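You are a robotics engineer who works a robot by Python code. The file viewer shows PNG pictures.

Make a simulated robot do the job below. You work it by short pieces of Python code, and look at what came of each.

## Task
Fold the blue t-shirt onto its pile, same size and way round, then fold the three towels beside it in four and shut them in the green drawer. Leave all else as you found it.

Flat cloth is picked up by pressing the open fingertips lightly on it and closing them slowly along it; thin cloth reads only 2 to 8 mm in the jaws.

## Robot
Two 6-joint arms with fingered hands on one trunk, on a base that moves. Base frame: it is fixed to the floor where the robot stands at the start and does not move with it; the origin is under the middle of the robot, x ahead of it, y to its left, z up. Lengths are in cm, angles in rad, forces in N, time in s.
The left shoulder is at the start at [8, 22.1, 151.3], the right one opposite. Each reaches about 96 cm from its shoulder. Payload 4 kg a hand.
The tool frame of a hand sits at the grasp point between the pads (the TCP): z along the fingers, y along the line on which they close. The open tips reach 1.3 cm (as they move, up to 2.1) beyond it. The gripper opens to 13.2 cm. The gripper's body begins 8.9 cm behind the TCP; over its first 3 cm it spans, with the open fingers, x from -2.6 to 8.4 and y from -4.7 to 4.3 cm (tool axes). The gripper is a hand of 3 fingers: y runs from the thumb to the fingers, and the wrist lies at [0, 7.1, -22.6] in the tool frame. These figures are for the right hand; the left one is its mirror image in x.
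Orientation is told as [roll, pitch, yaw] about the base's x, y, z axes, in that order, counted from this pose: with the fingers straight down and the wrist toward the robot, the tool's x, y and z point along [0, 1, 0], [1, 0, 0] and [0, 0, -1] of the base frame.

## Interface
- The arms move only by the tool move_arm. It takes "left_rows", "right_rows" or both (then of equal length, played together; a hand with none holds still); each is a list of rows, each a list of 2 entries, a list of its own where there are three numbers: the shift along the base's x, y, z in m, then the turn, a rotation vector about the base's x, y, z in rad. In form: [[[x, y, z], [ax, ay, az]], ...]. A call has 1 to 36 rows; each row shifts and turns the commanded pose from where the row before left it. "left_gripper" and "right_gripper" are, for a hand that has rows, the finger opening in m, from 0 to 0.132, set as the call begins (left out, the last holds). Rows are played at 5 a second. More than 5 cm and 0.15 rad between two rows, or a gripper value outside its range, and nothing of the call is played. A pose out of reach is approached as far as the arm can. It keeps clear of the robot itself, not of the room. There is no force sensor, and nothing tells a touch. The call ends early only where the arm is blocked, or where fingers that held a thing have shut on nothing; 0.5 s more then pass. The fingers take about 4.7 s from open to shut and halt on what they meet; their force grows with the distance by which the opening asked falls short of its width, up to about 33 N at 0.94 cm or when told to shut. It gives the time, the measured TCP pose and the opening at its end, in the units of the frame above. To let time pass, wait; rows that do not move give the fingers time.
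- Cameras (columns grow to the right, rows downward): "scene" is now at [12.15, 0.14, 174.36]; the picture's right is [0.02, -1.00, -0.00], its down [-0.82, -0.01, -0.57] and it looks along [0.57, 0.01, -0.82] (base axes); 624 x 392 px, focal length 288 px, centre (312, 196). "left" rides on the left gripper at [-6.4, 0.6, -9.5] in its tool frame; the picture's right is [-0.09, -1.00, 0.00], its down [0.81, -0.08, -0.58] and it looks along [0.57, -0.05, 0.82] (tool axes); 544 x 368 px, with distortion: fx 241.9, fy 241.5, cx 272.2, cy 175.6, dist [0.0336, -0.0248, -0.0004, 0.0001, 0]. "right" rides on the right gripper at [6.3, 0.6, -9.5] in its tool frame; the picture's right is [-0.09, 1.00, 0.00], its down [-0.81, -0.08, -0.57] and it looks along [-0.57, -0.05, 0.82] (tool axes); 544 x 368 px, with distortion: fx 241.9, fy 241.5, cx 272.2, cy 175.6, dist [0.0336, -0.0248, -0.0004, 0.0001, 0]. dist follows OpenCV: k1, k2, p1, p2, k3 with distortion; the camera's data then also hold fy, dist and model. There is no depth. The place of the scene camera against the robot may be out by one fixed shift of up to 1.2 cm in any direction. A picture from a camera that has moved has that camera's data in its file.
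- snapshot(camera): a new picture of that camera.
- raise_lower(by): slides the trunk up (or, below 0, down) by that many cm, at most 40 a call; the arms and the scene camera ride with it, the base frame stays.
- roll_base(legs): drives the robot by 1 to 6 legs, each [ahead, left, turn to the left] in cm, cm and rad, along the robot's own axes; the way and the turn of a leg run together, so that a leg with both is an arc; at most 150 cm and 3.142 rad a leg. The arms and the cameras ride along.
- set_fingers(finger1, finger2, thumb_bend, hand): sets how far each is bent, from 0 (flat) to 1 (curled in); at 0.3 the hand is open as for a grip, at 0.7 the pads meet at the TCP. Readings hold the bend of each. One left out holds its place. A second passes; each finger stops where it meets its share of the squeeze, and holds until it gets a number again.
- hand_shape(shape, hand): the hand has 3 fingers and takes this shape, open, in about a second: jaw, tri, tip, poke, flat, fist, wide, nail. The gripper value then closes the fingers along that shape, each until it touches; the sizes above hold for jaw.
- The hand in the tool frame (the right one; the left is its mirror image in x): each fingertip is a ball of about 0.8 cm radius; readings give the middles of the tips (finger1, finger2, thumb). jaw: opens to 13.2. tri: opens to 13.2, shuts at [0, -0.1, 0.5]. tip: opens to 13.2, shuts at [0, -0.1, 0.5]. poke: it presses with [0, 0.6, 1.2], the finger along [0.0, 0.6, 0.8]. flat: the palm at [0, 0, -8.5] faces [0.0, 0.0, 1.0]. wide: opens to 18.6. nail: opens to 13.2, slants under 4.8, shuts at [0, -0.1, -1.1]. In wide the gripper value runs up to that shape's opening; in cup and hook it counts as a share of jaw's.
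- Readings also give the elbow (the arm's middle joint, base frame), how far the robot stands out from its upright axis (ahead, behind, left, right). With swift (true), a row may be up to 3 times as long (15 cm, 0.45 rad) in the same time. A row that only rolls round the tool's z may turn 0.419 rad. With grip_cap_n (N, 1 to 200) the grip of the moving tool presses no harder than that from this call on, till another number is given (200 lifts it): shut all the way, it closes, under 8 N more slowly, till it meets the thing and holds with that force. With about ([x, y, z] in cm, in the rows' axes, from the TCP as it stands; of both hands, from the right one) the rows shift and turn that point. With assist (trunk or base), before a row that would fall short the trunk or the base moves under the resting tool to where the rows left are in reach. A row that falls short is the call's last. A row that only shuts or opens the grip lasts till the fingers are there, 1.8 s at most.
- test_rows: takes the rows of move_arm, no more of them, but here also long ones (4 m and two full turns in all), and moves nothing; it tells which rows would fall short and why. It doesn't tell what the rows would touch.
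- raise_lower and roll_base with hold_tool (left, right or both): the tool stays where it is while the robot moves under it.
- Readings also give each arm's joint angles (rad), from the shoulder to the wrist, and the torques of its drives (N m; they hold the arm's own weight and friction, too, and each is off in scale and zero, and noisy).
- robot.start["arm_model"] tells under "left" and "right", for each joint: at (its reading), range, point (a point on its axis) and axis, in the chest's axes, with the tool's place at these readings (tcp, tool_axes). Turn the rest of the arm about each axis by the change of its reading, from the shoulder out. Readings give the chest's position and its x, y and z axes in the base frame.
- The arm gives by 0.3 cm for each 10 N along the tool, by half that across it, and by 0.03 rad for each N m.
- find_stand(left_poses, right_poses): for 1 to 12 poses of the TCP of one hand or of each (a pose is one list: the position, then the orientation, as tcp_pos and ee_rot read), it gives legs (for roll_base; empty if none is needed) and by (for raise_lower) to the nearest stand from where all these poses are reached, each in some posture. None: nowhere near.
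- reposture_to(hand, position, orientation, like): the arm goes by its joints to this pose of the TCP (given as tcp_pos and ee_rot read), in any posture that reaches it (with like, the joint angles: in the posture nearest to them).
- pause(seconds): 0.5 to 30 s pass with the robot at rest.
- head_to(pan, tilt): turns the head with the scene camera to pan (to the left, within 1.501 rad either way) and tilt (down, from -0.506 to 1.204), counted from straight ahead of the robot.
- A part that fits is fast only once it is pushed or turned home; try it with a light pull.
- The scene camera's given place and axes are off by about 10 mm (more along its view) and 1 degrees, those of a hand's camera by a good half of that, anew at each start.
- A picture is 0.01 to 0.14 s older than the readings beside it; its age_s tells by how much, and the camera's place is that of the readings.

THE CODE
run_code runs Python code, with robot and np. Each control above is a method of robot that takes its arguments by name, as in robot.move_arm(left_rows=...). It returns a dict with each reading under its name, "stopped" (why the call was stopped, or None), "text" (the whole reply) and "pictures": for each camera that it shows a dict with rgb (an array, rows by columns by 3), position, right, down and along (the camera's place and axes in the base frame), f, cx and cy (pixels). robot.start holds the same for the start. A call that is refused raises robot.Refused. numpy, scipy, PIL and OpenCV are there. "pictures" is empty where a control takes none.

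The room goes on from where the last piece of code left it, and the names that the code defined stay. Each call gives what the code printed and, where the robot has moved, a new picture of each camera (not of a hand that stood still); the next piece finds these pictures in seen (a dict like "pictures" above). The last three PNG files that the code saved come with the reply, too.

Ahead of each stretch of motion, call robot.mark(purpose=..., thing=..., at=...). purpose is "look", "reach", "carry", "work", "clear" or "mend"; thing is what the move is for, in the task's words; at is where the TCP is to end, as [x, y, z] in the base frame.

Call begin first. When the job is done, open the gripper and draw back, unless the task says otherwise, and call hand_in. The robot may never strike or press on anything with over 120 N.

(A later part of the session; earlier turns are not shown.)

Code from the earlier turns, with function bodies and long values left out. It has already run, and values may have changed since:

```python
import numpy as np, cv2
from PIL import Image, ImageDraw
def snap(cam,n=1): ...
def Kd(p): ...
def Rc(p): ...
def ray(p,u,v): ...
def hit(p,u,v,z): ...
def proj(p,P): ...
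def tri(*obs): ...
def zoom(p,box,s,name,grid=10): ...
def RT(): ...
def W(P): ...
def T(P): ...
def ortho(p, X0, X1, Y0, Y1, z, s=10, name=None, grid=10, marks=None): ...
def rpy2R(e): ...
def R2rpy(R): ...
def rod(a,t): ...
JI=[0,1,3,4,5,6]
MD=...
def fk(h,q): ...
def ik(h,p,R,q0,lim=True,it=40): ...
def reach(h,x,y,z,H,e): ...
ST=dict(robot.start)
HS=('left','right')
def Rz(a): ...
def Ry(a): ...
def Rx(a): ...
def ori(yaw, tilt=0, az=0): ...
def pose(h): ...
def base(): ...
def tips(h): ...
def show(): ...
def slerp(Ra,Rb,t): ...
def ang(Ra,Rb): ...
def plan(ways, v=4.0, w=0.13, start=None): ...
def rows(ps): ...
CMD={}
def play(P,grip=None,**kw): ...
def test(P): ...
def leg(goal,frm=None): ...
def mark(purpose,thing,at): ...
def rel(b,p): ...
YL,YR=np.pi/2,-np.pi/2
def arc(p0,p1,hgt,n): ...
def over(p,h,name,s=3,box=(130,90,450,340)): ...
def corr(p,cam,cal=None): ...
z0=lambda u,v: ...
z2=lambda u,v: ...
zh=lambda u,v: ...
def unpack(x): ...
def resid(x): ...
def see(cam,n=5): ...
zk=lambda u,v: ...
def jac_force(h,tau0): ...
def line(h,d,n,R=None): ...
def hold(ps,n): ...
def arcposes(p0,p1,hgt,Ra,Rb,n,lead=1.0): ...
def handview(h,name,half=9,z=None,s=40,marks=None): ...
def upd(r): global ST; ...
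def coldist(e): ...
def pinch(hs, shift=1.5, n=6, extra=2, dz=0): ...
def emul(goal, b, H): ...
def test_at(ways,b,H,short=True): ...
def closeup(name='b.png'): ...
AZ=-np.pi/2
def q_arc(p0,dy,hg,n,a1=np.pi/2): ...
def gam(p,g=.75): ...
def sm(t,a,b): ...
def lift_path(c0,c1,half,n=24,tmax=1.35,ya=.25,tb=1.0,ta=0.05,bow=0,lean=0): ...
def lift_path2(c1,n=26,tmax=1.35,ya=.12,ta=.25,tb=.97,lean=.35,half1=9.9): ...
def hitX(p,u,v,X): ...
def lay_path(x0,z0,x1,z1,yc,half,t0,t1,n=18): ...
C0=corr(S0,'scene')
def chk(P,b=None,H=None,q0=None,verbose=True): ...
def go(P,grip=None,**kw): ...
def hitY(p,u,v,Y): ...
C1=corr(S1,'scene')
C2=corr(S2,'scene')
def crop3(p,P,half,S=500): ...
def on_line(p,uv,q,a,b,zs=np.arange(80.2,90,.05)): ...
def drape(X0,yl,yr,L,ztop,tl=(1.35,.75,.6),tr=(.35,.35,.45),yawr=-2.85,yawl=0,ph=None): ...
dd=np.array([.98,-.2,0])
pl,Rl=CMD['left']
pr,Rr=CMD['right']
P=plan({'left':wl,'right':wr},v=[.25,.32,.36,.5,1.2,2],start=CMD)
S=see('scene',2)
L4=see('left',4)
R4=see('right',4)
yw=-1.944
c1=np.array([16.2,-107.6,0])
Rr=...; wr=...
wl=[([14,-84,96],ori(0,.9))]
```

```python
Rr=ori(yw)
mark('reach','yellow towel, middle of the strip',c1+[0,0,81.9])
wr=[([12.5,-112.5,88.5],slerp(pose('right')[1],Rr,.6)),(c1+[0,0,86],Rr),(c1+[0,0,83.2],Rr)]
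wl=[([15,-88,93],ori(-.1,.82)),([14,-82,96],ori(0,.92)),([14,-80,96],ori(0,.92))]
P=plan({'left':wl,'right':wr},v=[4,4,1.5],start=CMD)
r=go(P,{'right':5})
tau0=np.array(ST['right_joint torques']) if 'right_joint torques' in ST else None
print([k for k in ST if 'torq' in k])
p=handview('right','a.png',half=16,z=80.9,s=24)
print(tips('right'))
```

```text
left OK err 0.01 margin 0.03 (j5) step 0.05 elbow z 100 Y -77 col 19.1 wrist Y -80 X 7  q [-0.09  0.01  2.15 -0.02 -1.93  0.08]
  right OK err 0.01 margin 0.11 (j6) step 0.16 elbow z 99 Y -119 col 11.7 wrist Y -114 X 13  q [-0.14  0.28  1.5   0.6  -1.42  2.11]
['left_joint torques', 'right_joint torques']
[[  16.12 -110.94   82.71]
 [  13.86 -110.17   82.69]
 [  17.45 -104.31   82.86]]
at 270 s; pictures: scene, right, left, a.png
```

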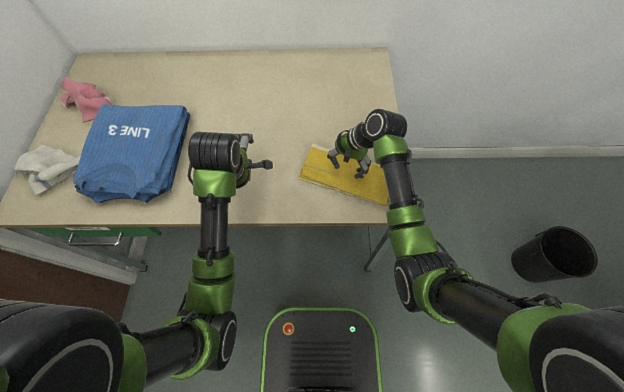

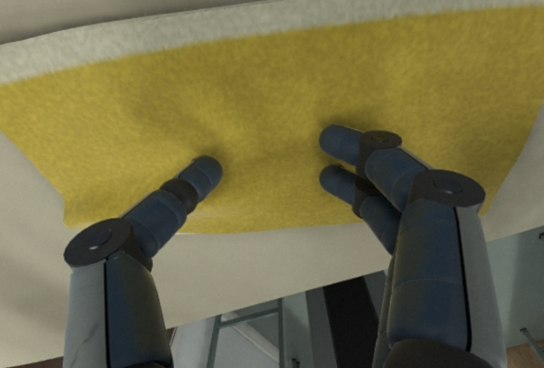

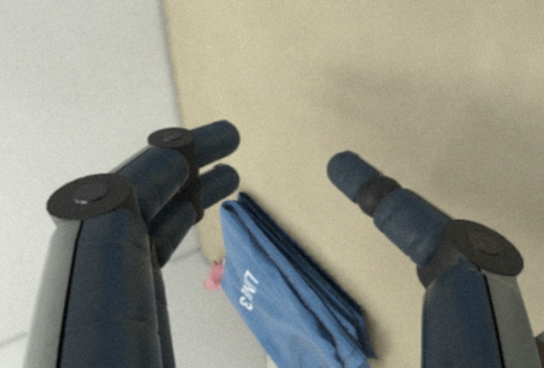

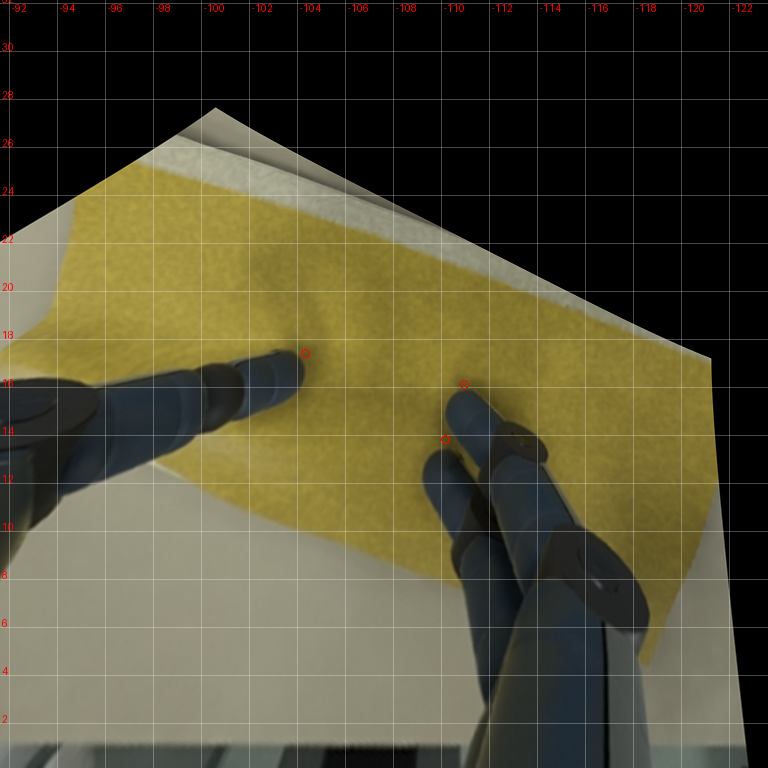

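```python
Rr=ori(yw,.022,yw)
r=go(plan({'right':[(c1+[0,0,81.7],Rr)]},v=.6,start=CMD))
print(pose('right')[0],tips('right'),jac_force('right',tau0))
mark('work','yellow towel, second fold',c1+[0,0,85])
r=pinch(['right'],0,n=8,extra=3)
print(pose('right')[0],tips('right'),ST['right_width'],jac_force('right',tau0))
r=go(plan({'right':[(c1+[0,0,85],Rr)]},v=1.2,start=CMD))
print(ST['right_width'])
S=see('scene',2); R4=see('right',1)
zoom(S,(280,110,420,230),8,'a.png')
Image.fromarray(R4['rgb']).resize((1088,736),Image.BICUBIC).save('b.png')
```

```text
right OK err 0.01 margin 0.58 (j5) step 0.02 elbow z 102 Y -119 col 27.6 wrist Y -114 X 14  q [-0.15  0.28  1.46  0.58 -1.4   2.1 ]
[  16.13 -107.56   82.01] [[  16.07 -111.09   81.51]
 [  13.82 -110.15   81.5 ]
 [  17.41 -104.29   81.56]] [-2.29 -1.77  6.12]
[  16.2  -107.57   81.96] [[  17.12 -108.42   81.6 ]
 [  14.87 -107.68   81.55]
 [  16.83 -106.02   81.6 ]] 1.08 [-0.44 -1.    4.9 ]
  right OK err 0.02 margin 0.53 (j5) step 0.03 elbow z 102 Y -119 col 27.6 wrist Y -114 X 14  q [-0.15  0.29  1.54  0.58 -1.47  2.15]
1.06
at 277 s; pictures: scene, right, a.png, b.png
```

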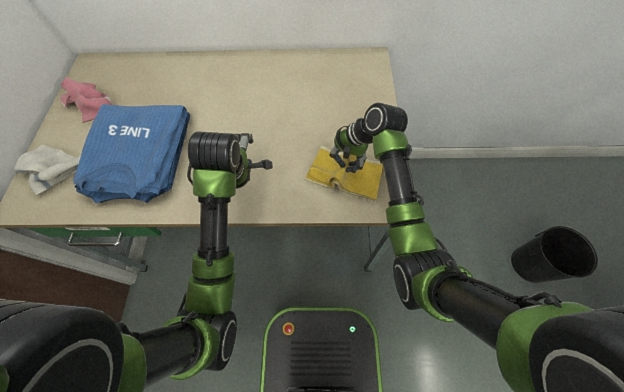

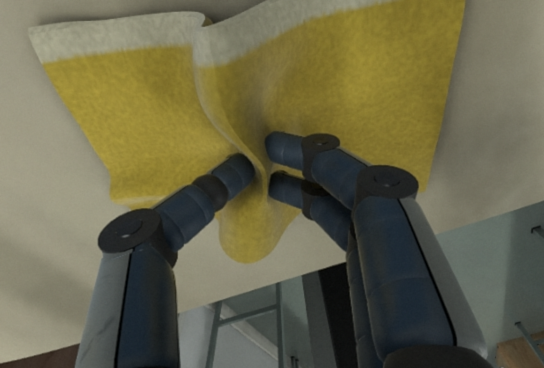

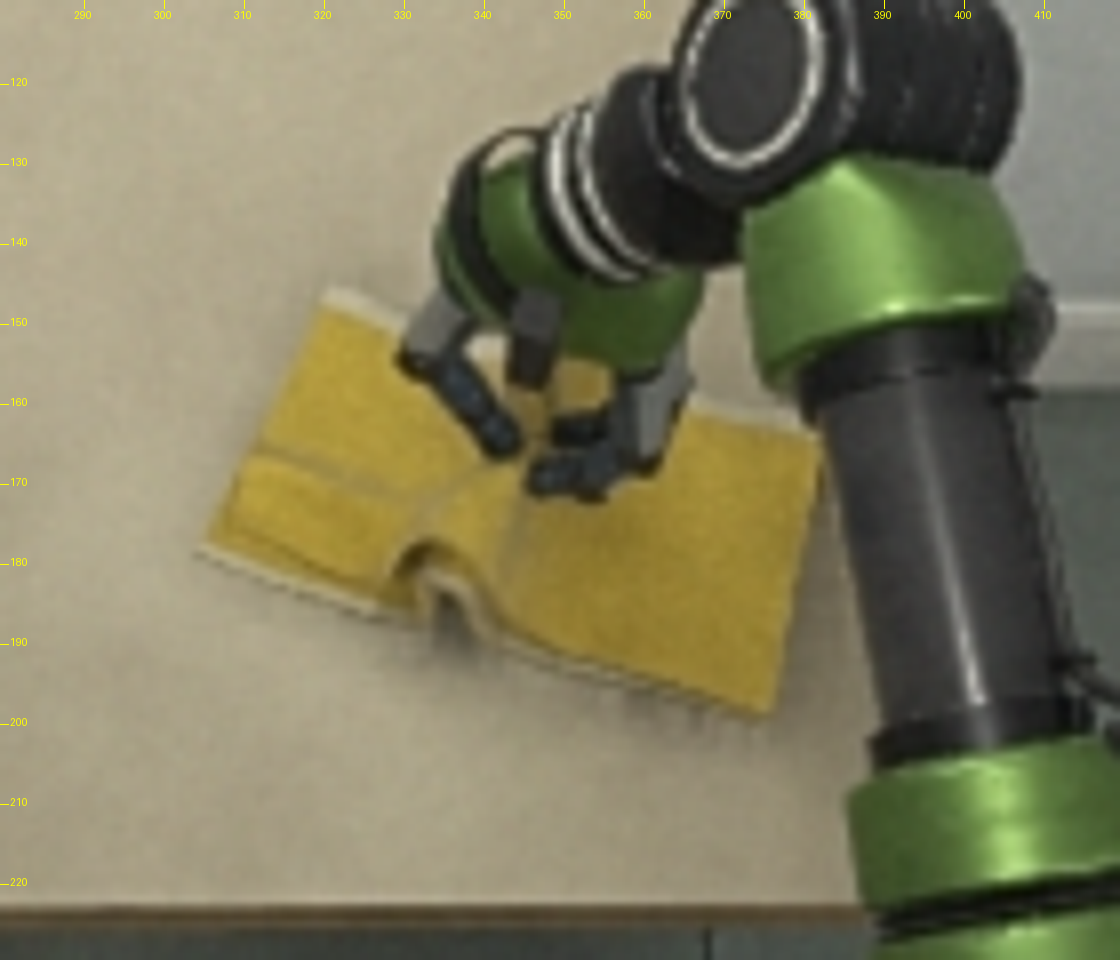

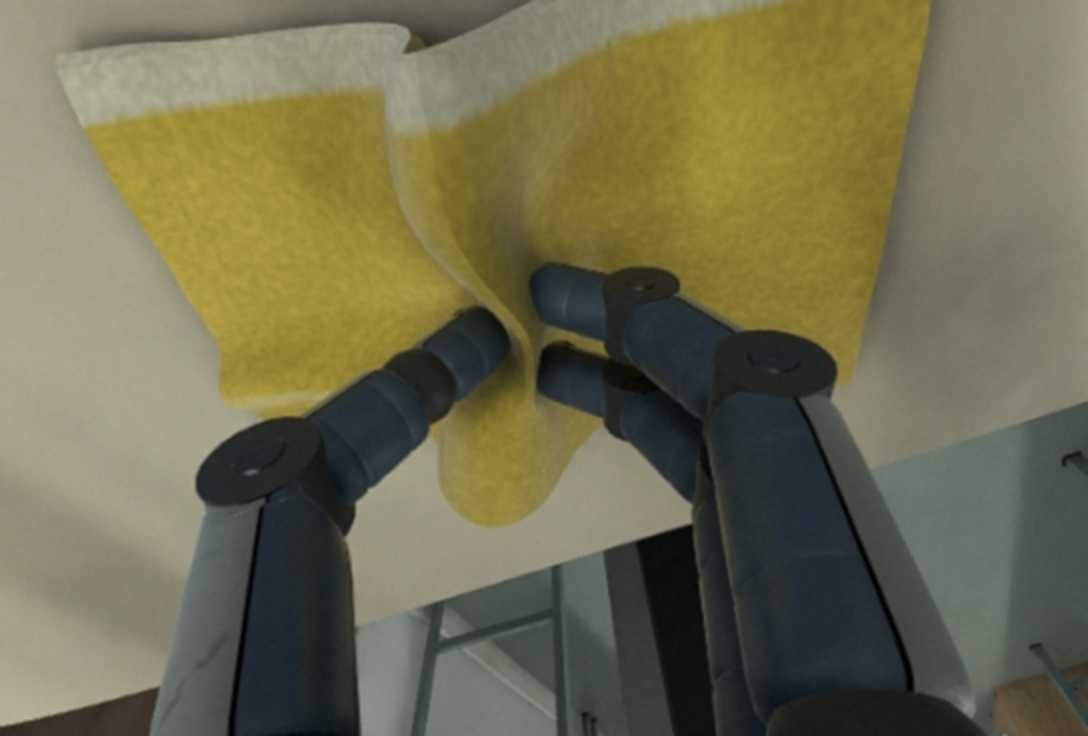

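```python
P=plan({'right':[(c1+[0,0,91],Rr),(c1+[0,.6,94],ori(yw+.1)),([16.2,-106,96.5],ori(YR))]},v=2.2,w=.1,start=CMD)
r=go(P); print(ST['right_width'])
S=see('scene',2); R4=see('right',1)
zoom(S,(280,100,420,220),8,'a.png')
Image.fromarray(R4['rgb']).resize((1088,736),Image.BICUBIC).save('b.png')
```

```text
right OK err 0.01 margin 0.13 (j5) step 0.06 elbow z 102 Y -118 col 27.9 wrist Y -113 X 16  q [-0.16  0.45  1.65  0.73 -1.88  2.04]
1.03
at 281 s; pictures: scene, right, a.png, b.png
```

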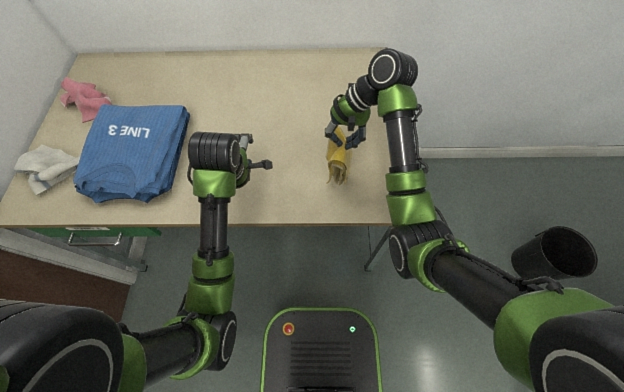

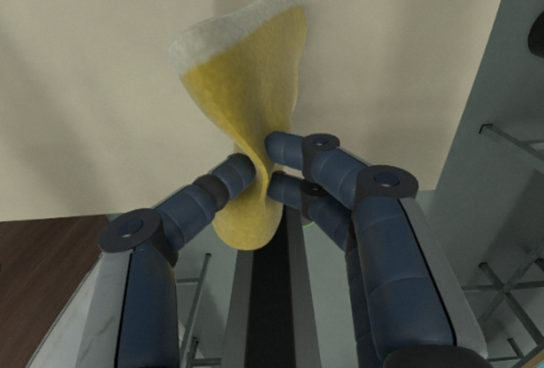

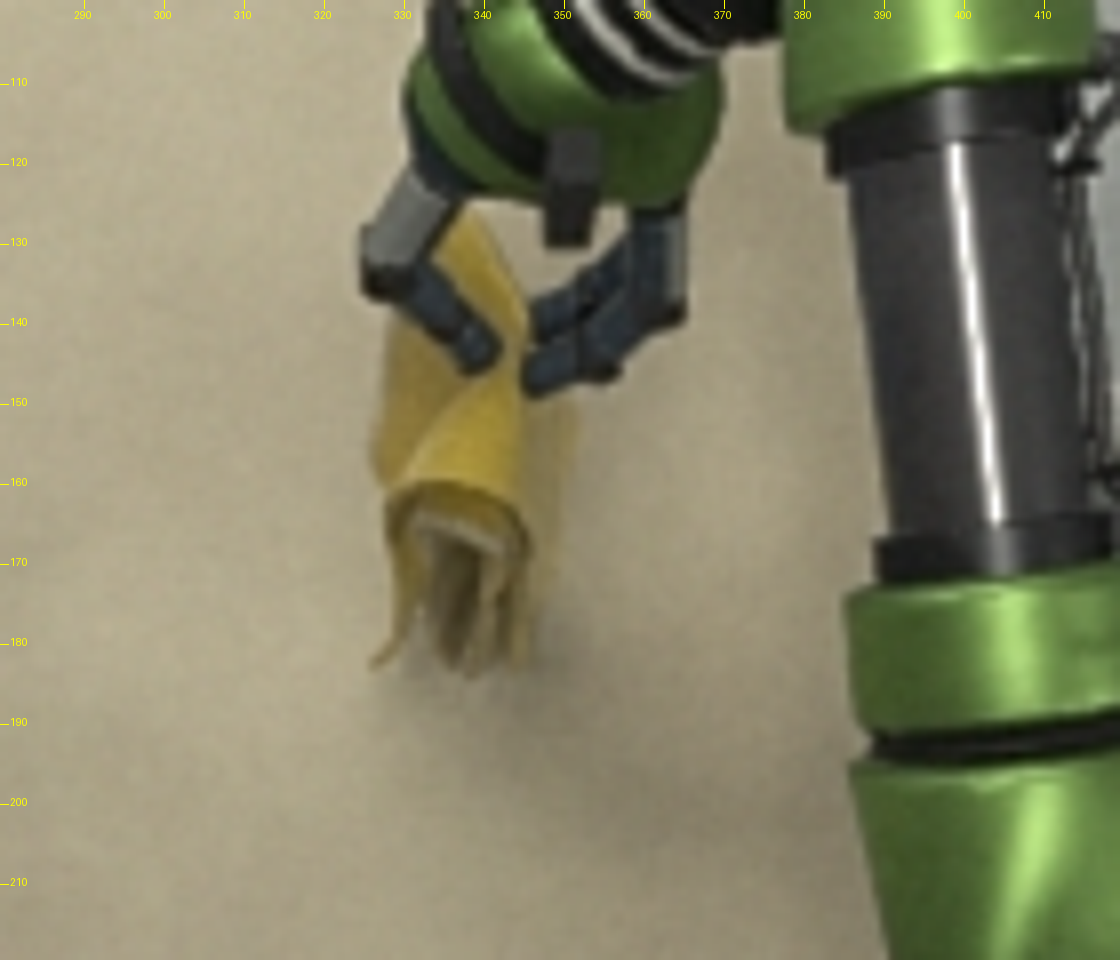

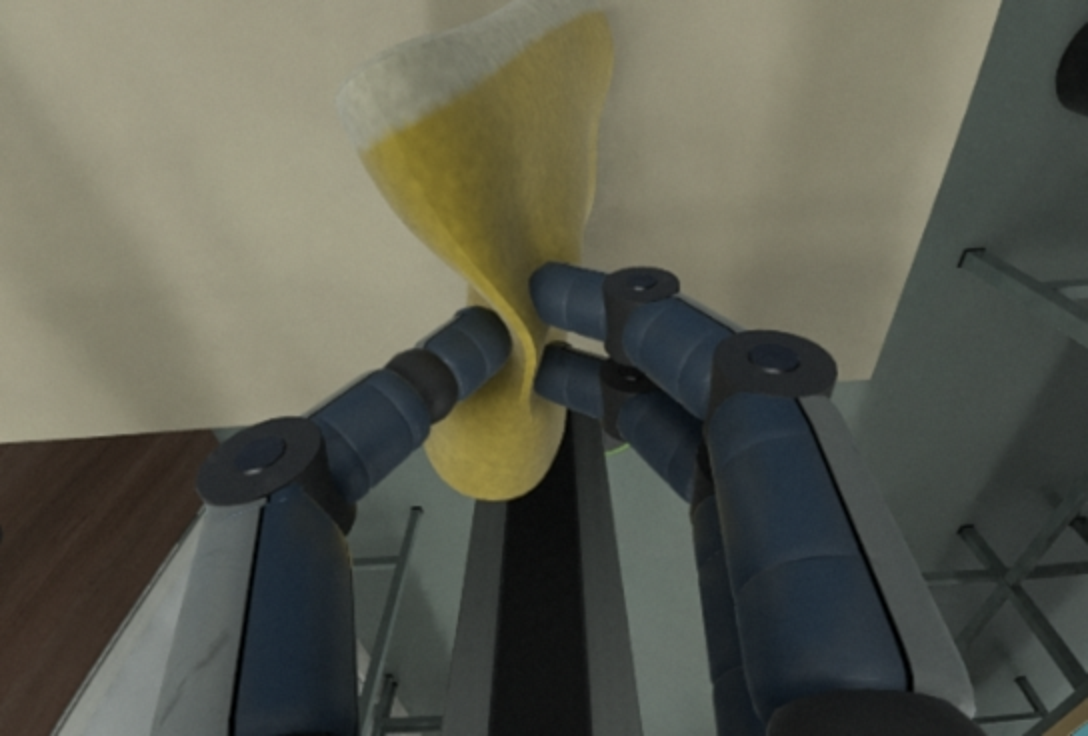

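```python
wr=[([16.2,-106.6,93.2],ori(YR,.05,-AZ)),([16.2,-110.5,90.8],ori(YR,.2,-AZ)),([16.2,-115,87.5],ori(YR,.38,-AZ)),([16.2,-118.3,84.6],ori(YR,.5,-AZ)),([16.2,-119.5,83.2],ori(YR,.55,-AZ))]
P=plan({'right':wr},v=[1.8,1.8,2,1.8,1],w=.1,start=CMD)
mark('work','yellow towel, second fold',[16.2,-119.5,83.2])
r=go(P); print(ST['right_width'],tips('right'))
S=see('scene',2); R4=see('right',1)
zoom(S,(280,100,420,220),8,'a.png')
Image.fromarray(R4['rgb']).resize((1088,736),Image.BICUBIC).save('b.png')
```

```text
right OK err 0.01 margin 0.13 (j5) step 0.07 elbow z 103 Y -118 col 31.1 wrist Y -113 X 16  q [ 0.31  0.43  1.08  1.22 -1.85  1.41]
1.01 [[  17.33 -119.65   82.79]
 [  14.95 -119.51   83.09]
 [  16.17 -117.8    83.93]]
at 284 s; pictures: scene, right, a.png, b.png
```

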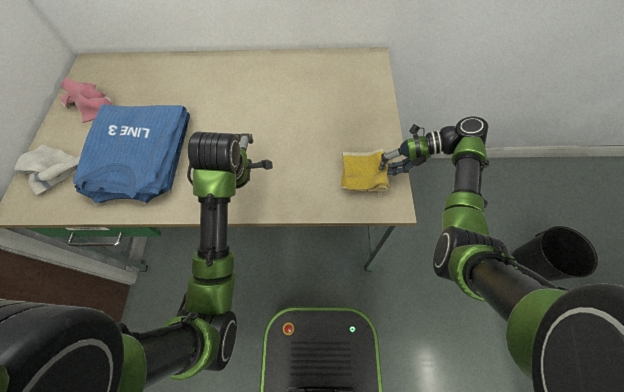

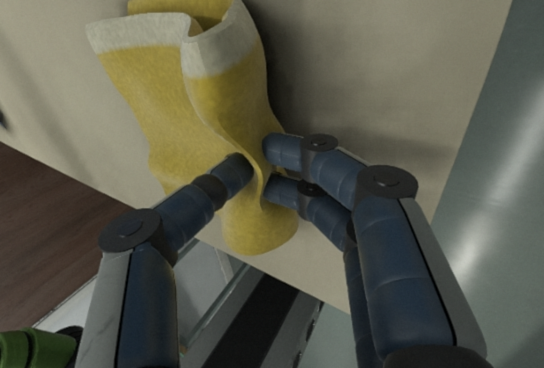

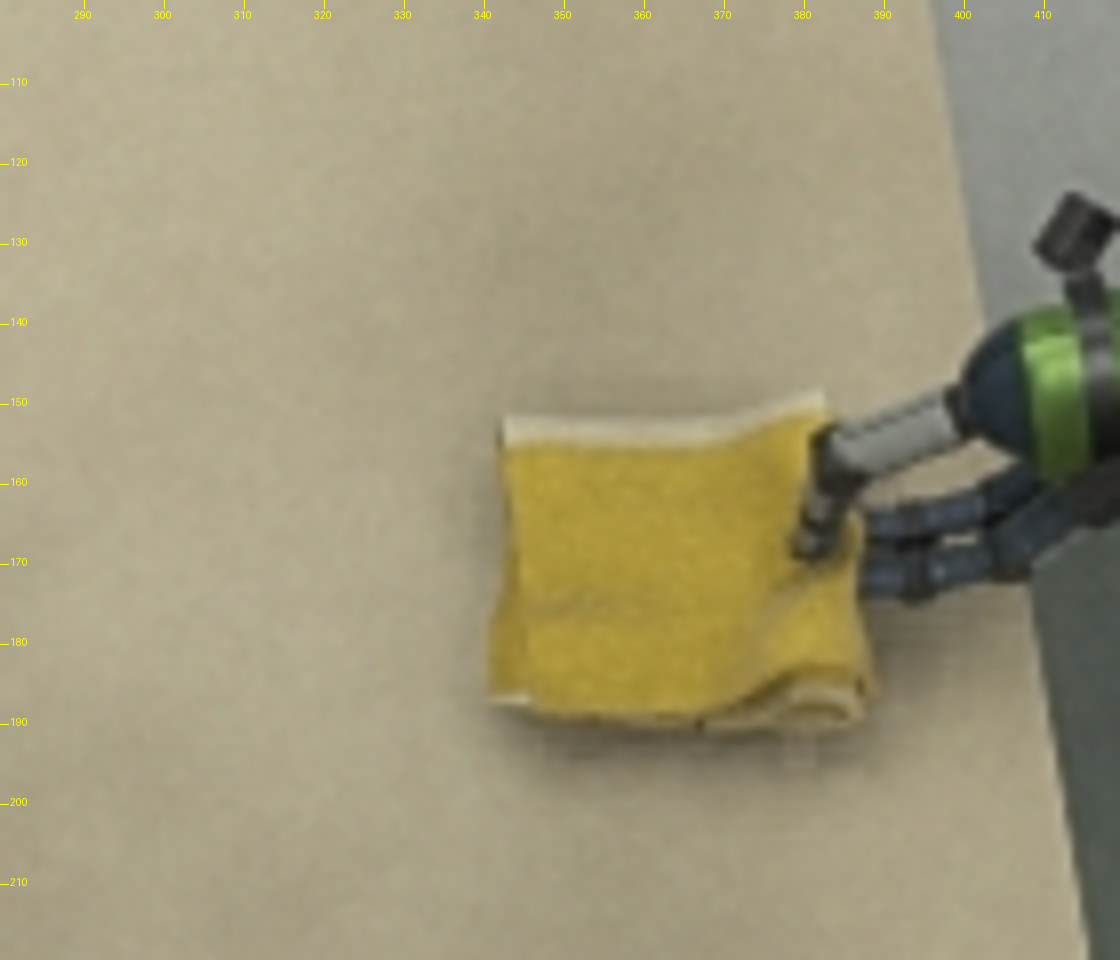

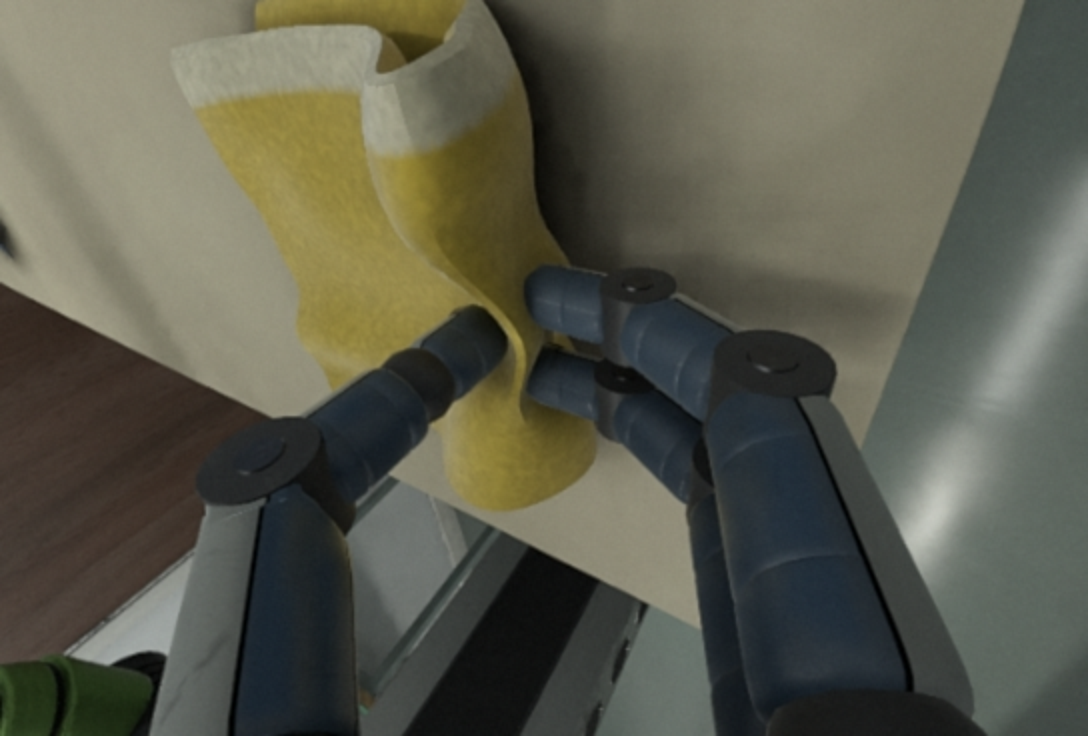

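```python
pr,Rr=CMD['right']
wr=[(pr+[0,-.2,0],Rr),(pr+[0,-.8,.1],Rr),(pr+[0,-2,.4],Rr),(pr+[0,-3,3],Rr),([16,-121,92],ori(YR,.3,-AZ))]
P=plan({'right':wr},v=[.07,.25,.45,1.4,2.5],start=CMD)
mark('clear','yellow towel',[16,-121,92])
r=go(P,{'right':4.5})
S=see('scene',3); R4=see('right',2)
ortho(S,0,35,-130,-95,81.5,22,'a.png',5)
Image.fromarray(R4['rgb']).resize((1088,736),Image.BICUBIC).save('b.png')
```

```text
right OK err 0.00 margin 0.05 (j5) step 0.14 elbow z 104 Y -126 col 33.5 wrist Y -134 X 16  q [ 0.26  0.4   1.49  1.07 -1.96  1.72]
at 288 s; pictures: scene, right, a.png, b.png
```

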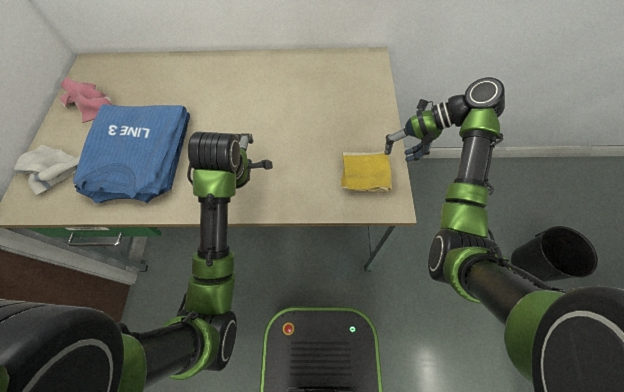

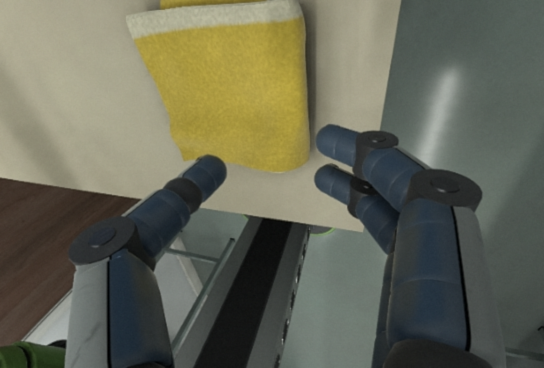

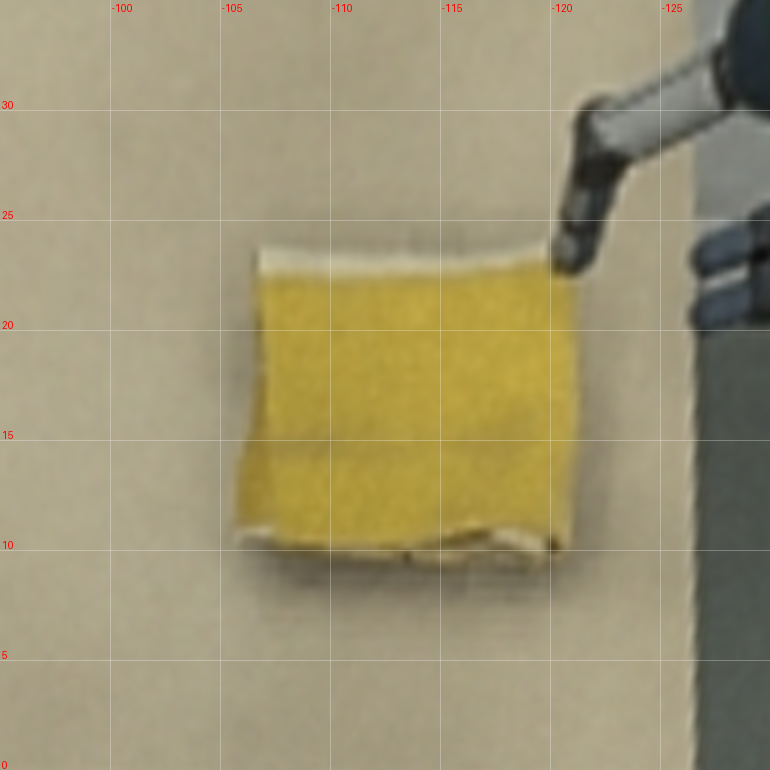

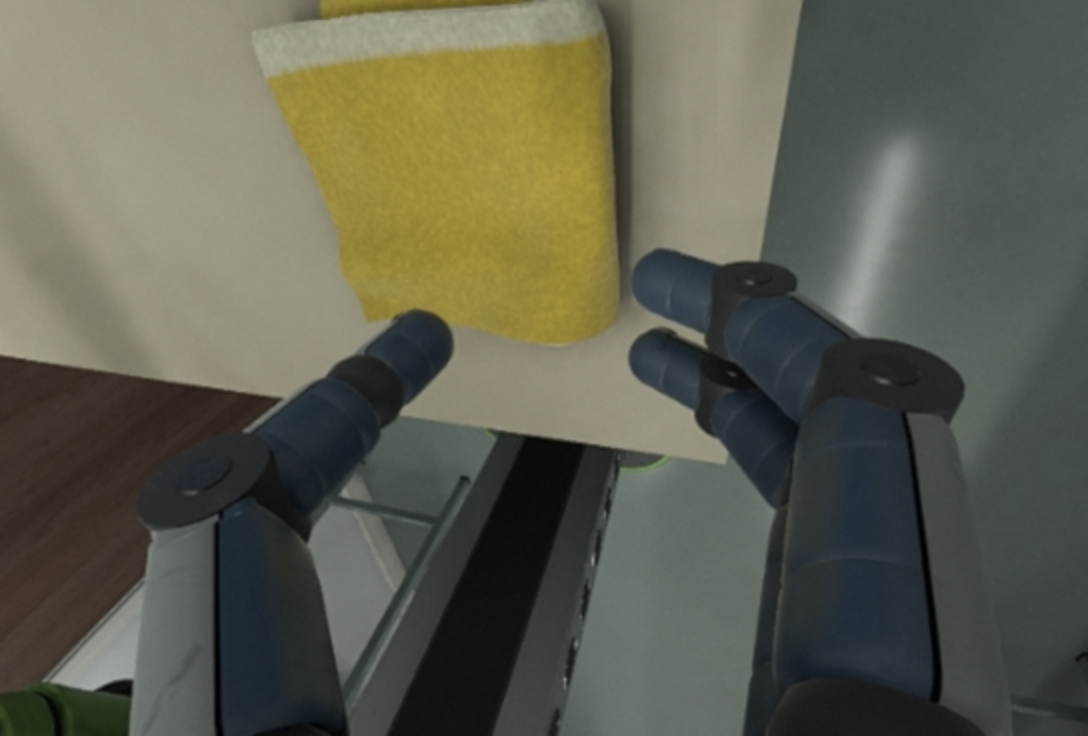

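```python
for nm in ('C0','C1','C2'):
    p=globals()[nm]; print(nm,T(p['position']))
S=see('scene',8)
ims=[ortho(p,0,65,-32,4,81.2,14) for p in (C0,C1,C2,S)]
Image.fromarray(np.hstack(ims)).save('a.png')
```

```text
C0 [-66.03 -36.46 174.39]
C1 [-66.34 -36.52 174.41]
C2 [ -5.6  -91.19 173.14]
at 288 s; pictures: none, as the robot has not moved
```

View a.png

```text
The path a.png is not an absolute path, it should start with `/`. Maybe you meant /a.png?
```

```python
import os
print(os.getcwd())
ims=[]
for p in (C1,C2,S):
    ortho(p,0,65,-32,4,81.2,14,'t.png',5); ims.append(np.array(Image.open('t.png').convert('RGB')))
os.remove('t.png')
Image.fromarray(np.hstack(ims)).save('b.png')
```

```text
/workdir/runs/start0
at 288 s; pictures: b.png
```

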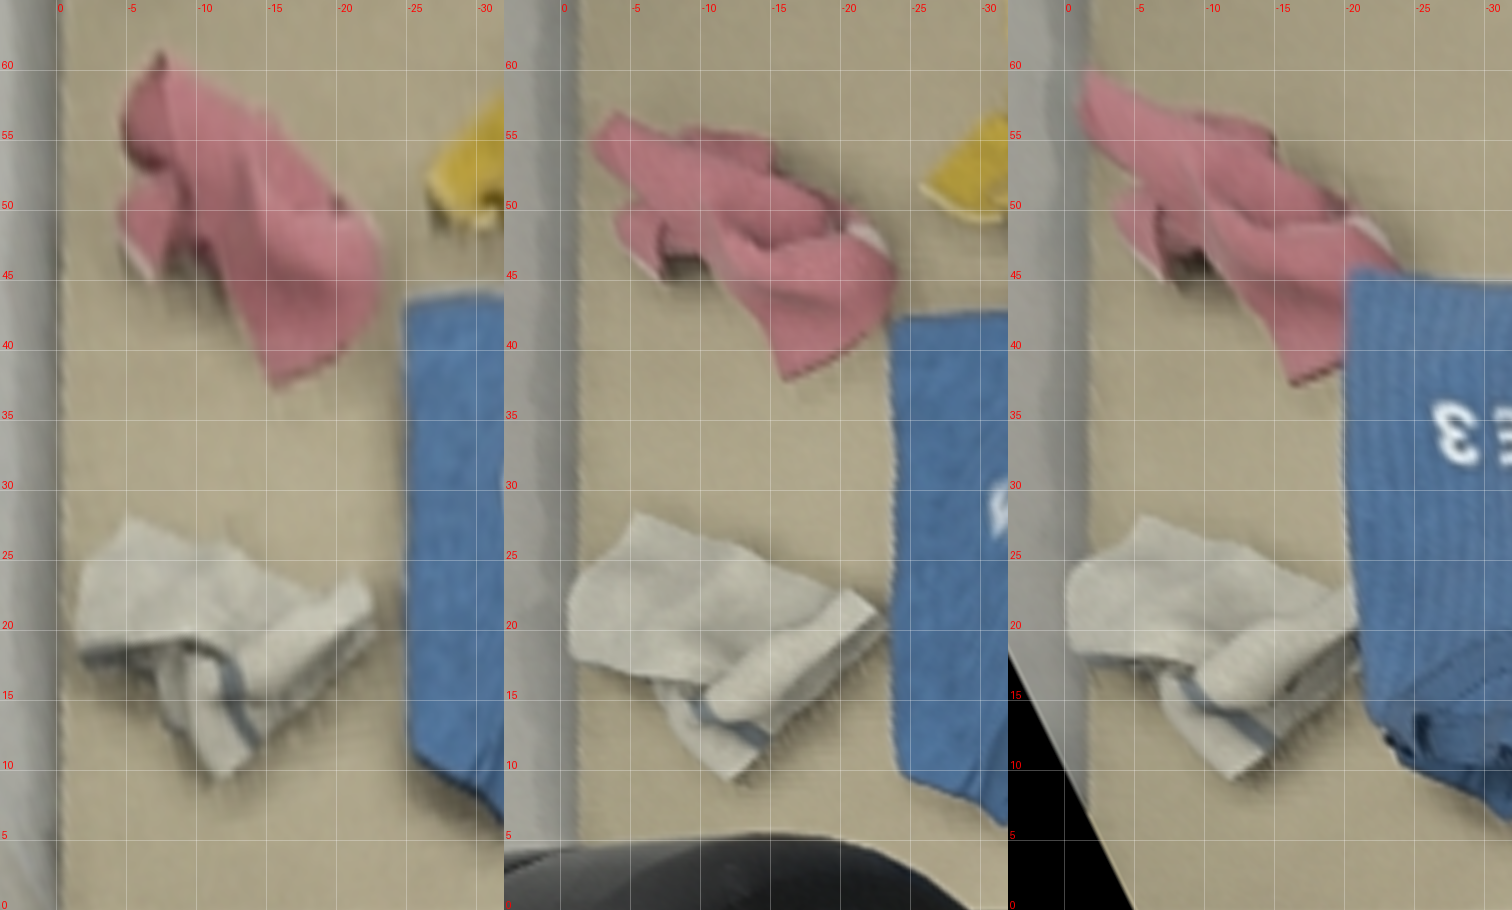

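```python
print(MD['left']['rng'])
q0={h:np.array(ST[h+'_joint angles'])[JI] for h in HS}
b0=base(); H0=ST['chest position'][2]
def ride(h,b,H):
    p,R=CMD[h]; return (p+np.r_[np.array(b[:2])-base()[:2],H-ST['chest position'][2]],R)
for b in ([-20,-52,0],[-25,-50,0],[-15,-55,0]):
  for H in (137.1,147,157):
    st={'left':ride('left',b,H)}
    print(b,H,st['left'][0])
    for nm,ws in (('pi',[([38,-24,96],ori(1.4,.3)),([42,-17,90],ori(2.85)),([42,-17,81.5],ori(2.85)),([45,-18,100],ori(2.85,.2)),([45,-25,122],ori(2.7,.6)),([45,-45,122],ori(2.3,.6,-.3))]),
                  ('0',[([42,-17,90],ori(0.1,.3)),([42,-17,81.5],ori(.1,0)),([45,-18,100],ori(0,.8)),([45,-25,122],ori(0,1.4)),([45,-45,122],ori(-.3,1.4,-.3))])):
        print(nm,end=''); chk(plan({'left':ws},start=st),b=b,H=H,q0=q0)
```

```text
[[-1.87  1.87]
 [-1.15  2.16]
 [ 0.03  2.57]
 [-2.86  2.86]
 [-2.01  2.01]
 [-3.    3.  ]]
[-20, -52, 0] 137.1 [ 36.13 -32.97  96.01]
pi  left NOT OK err 4.24 margin 0.00 (j5) step 0.12 elbow z 100 Y -25 col 19.1 wrist Y -15 X 35 [2, 3, 4, 5, 6, 7, 8, 9, 10, 11, 12] q [-0.15  0.58  2.12  0.48 -1.51  2.62]
0  left NOT OK err 10.64 margin 0.00 (j5) step 0.37 elbow z 100 Y -23 col 19.1 wrist Y -16 X 49 [1, 2, 3, 4, 5, 6, 7, 8, 9, 10, 11, 12, 13, 14, 15, 16, 17, 18, 19, 20] q [-0.24  0.42  2.24  0.05 -1.95 -0.03]
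[-20, -52, 0] 147 [ 36.13 -32.97 105.91]
pi  left OK err 0.00 margin 0.01 (j5) step 0.15 elbow z 110 Y -25 col 19.1 wrist Y -15 X 35  q [-0.15  0.36  2.08  0.5  -1.28  2.5 ]
0  left NOT OK err 3.85 margin 0.00 (j5) step 0.63 elbow z 110 Y -23 col 19.1 wrist Y -16 X 46 [2, 3, 4, 5, 9, 10] q [-0.24  0.2   2.16  0.04 -1.66 -0.05]
[-20, -52, 0] 157 [ 36.13 -32.97 115.91]
pi  left NOT OK err 41.39 margin 0.00 (j6) step 4.66 elbow z 120 Y -20 col 19.1 wrist Y -8 X 45 [27, 28, 29, 30, 31, 32, 33, 34, 35, 36, 37, 38, 39, 40, 41, 42, 43] q [-0.15  0.28  1.96  0.54 -1.11 -3.  ]
0  left NOT OK err 9.53 margin 0.07 (j5) step 0.41 elbow z 120 Y -24 col 19.1 wrist Y -16 X 42 [9, 10, 11, 12, 13] q [-0.24  0.06  2.    0.04 -1.37 -0.06]
[-25, -50, 0] 137.1 [ 31.13 -30.97  96.01]
pi  left NOT OK err 3.04 margin 0.00 (j5) step 0.12 elbow z 100 Y -23 col 19.1 wrist Y -15 X 35 [2, 3, 4, 5, 6, 7, 8, 9, 10] q [-0.18  0.66  1.94  0.46 -1.41  2.59]
0  left NOT OK err 7.47 margin 0.00 (j5) step 0.40 elbow z 100 Y -22 col 19.1 wrist Y -16 X 47 [1, 2, 3, 4, 5, 6, 8, 10, 11, 12, 13, 14, 15, 16, 17] q [-0.25  0.51  2.06  0.03 -1.86 -0.03]
[-25, -50, 0] 147 [ 31.13 -30.97 105.91]
pi  left OK err 0.01 margin 0.02 (j5) step 0.19 elbow z 110 Y -23 col 19.1 wrist Y -15 X 35  q [-0.18  0.47  1.9   0.49 -1.21  2.48]
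0  left NOT OK err 87.23 margin 0.00 (j5) step 3.57 elbow z 110 Y -21 col 19.1 wrist Y -16 X 52 [3, 4, 7, 8, 9, 10, 11, 12, 13, 14, 15, 16, 17, 18, 19, 20, 21, 22, 23, 24, 25, 26, 27] q [-0.26  0.33  2.01  2.86  1.65  3.  ]
[-25, -50, 0] 157 [ 31.13 -30.97 115.91]
pi  left NOT OK err 5.26 margin 0.07 (j5) step 0.34 elbow z 120 Y -22 col 19.1 wrist Y -15 X 35 [26, 27, 28] q [-0.18  0.33  1.78  0.55 -0.98  2.34]
0  left NOT OK err 95.06 margin 0.00 (j3) step 3.15 elbow z 120 Y -21 col 19.1 wrist Y -15 X 51 [8, 9, 10, 11, 12, 13, 14, 15, 16, 17, 18, 19, 20, 21, 22, 23, 24, 25, 26, 27, 28, 29] q [-0.26  0.2   1.86  2.86  1.37  3.  ]
[-15, -55, 0] 137.1 [ 41.13 -35.97  96.01]
pi  left NOT OK err 5.91 margin 0.00 (j5) step 0.12 elbow z 100 Y -26 col 19.1 wrist Y -15 X 35 [2, 3, 4, 5, 6, 7, 8, 9, 10, 11, 12, 13] q [-0.09  0.5   2.3   0.53 -1.61  2.65]
0  left NOT OK err 13.34 margin 0.00 (j5) step 0.25 elbow z 100 Y -26 col 19.1 wrist Y -16 X 49 [1, 2, 3, 4, 5, 6, 7, 8, 9, 10, 11, 12, 13, 14, 15, 16, 17, 18, 19, 20, 21, 22, 23, 24, 25, 26] q [-0.18  0.33  2.41  0.09 -2.01 -0.05]
[-15, -55, 0] 147 [ 41.13 -35.97 105.91]
pi  left NOT OK err 0.42 margin 0.00 (j5) step 0.14 elbow z 110 Y -28 col 19.1 wrist Y -15 X 35 [5, 6, 7] q [-0.09  0.26  2.26  0.54 -1.36  2.5 ]
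0  left NOT OK err 3.03 margin 0.00 (j5) step 0.51 elbow z 110 Y -25 col 19.1 wrist Y -16 X 48 [2, 3, 4, 5, 6, 7, 8, 10] q [-0.18  0.08  2.33  0.08 -1.71 -0.08]
[-15, -55, 0] 157 [ 41.13 -35.97 115.91]
pi  left OK err 0.01 margin 0.07 (j5) step 0.26 elbow z 120 Y -26 col 19.1 wrist Y -15 X 35  q [-0.09  0.07  2.13  0.6  -1.1   2.33]
0  left NOT OK err 6.41 margin 0.07 (j5) step 0.41 elbow z 119 Y -25 col 15.7 wrist Y -16 X 44 [11, 12, 13] q [-0.18 -0.08  2.16  0.08 -1.39 -0.1 ]
at 288 s; pictures: none, as the robot has not moved
```

```python
b=[-23,-52,0];H=150
st={'left':ride('left',b,H)}
ws=[([38,-25,100],ori(1.4,.3)),([42,-17,90],ori(2.85)),([42,-17,81.5],ori(2.85)),([45,-18,100],ori(2.85,.2)),([45,-25,122],ori(2.7,.6)),([35,-42,124],ori(2.4,.6,-.3))]
r=chk(plan({'left':ws},start=st),b=b,H=H,q0=q0); assert r['left'][5]
mark('reach','pink towel',[42,-17,90])
r=upd(robot.raise_lower(by=H-ST['chest position'][2])); print(r['stopped'])
r=upd(robot.roll_base(legs=[leg(b)])); print(r['stopped'])
show()
for h in HS: CMD[h]=pose(h)
S=see('scene',6)
ortho(S,25,65,-32,4,81.0,22,'a.png',5)
```

```text
left OK err 0.01 margin 0.01 (j5) step 0.22 elbow z 113 Y -24 col 19.1 wrist Y -15 X 35  q [-0.11  0.18  2.32  0.47 -1.31  2.6 ]
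None
None
left [ 33.12 -32.87 108.88] rpy [-0.01 -0.92  0.  ] w 4.1 q [-0.08 -0.01  2.17 -0.02 -1.94  0.07]
right [ 35.19 -73.91 104.93] rpy [ 0.    0.3  -1.57] w 4.58 q [ 0.26  0.39  1.52  1.08 -1.96  1.73]
base [-22.9  -52.54   0.  ] H 150.02 t 294.0
at 294 s; pictures: scene, right, left, a.png
```

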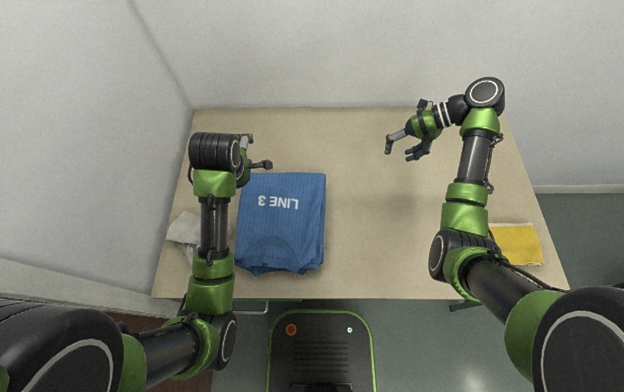

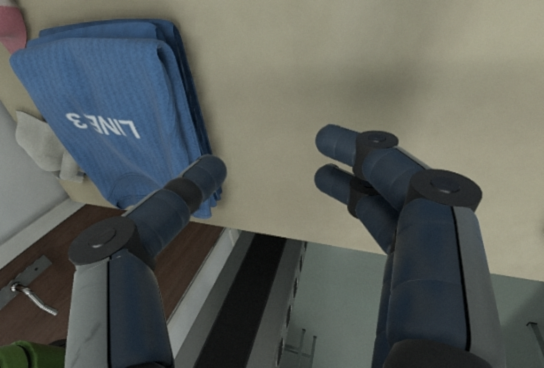

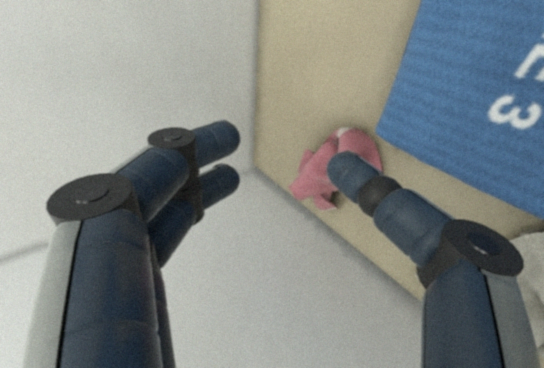

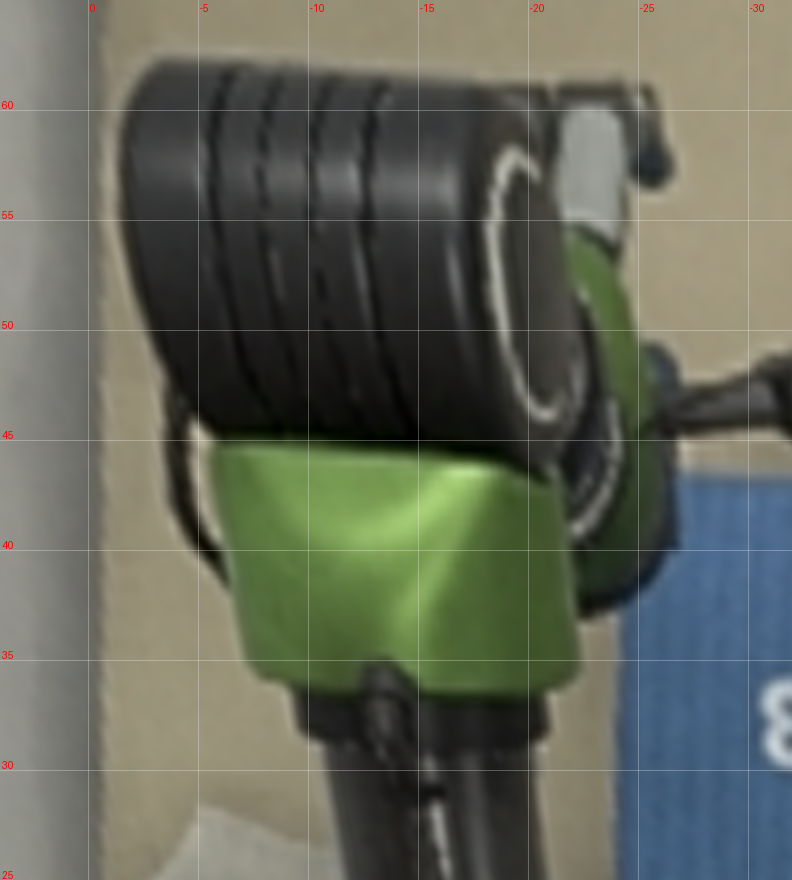

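```python
ws=[([37,-26,101],ori(1.2,.5)),([40,-19,93],ori(2.4,.1)),([41,-17,89],ori(2.85))]
P=plan({'left':ws},w=.14)
mark('reach','pink towel, free corner',[41,-17,89])
r=go(P,{'left':3.6}); show()
L1=see('left',5); S=see('scene',5)
ortho(L1,32,58,-28,-2,80.7,34,'a.png',2,marks=list(tips('left')))
ortho(S,32,58,-28,-2,80.7,34,'b.png',2,marks=list(tips('left')))
Image.fromarray(L1['rgb']).resize((1088,736),Image.BICUBIC).save('c.png')
```

```text
left OK err 0.01 margin 0.04 (j5) step 0.12 elbow z 113 Y -25 col 19.1 wrist Y -14 X 34  q [ 0.3   0.39  1.14  0.45 -0.97  2.4 ]
left [ 41.   -17.    88.95] rpy [0.   0.   2.85] w 3.6 q [ 0.3   0.36  1.18  0.45 -0.98  2.4 ]
right [ 35.13 -73.96 104.95] rpy [ 0.    0.3  -1.57] w 4.58 q [ 0.26  0.39  1.52  1.08 -1.96  1.73]
base [-22.91 -52.55   0.  ] H 150.02 t 299.1
at 299 s; pictures: scene, left, a.png, b.png, c.png
```

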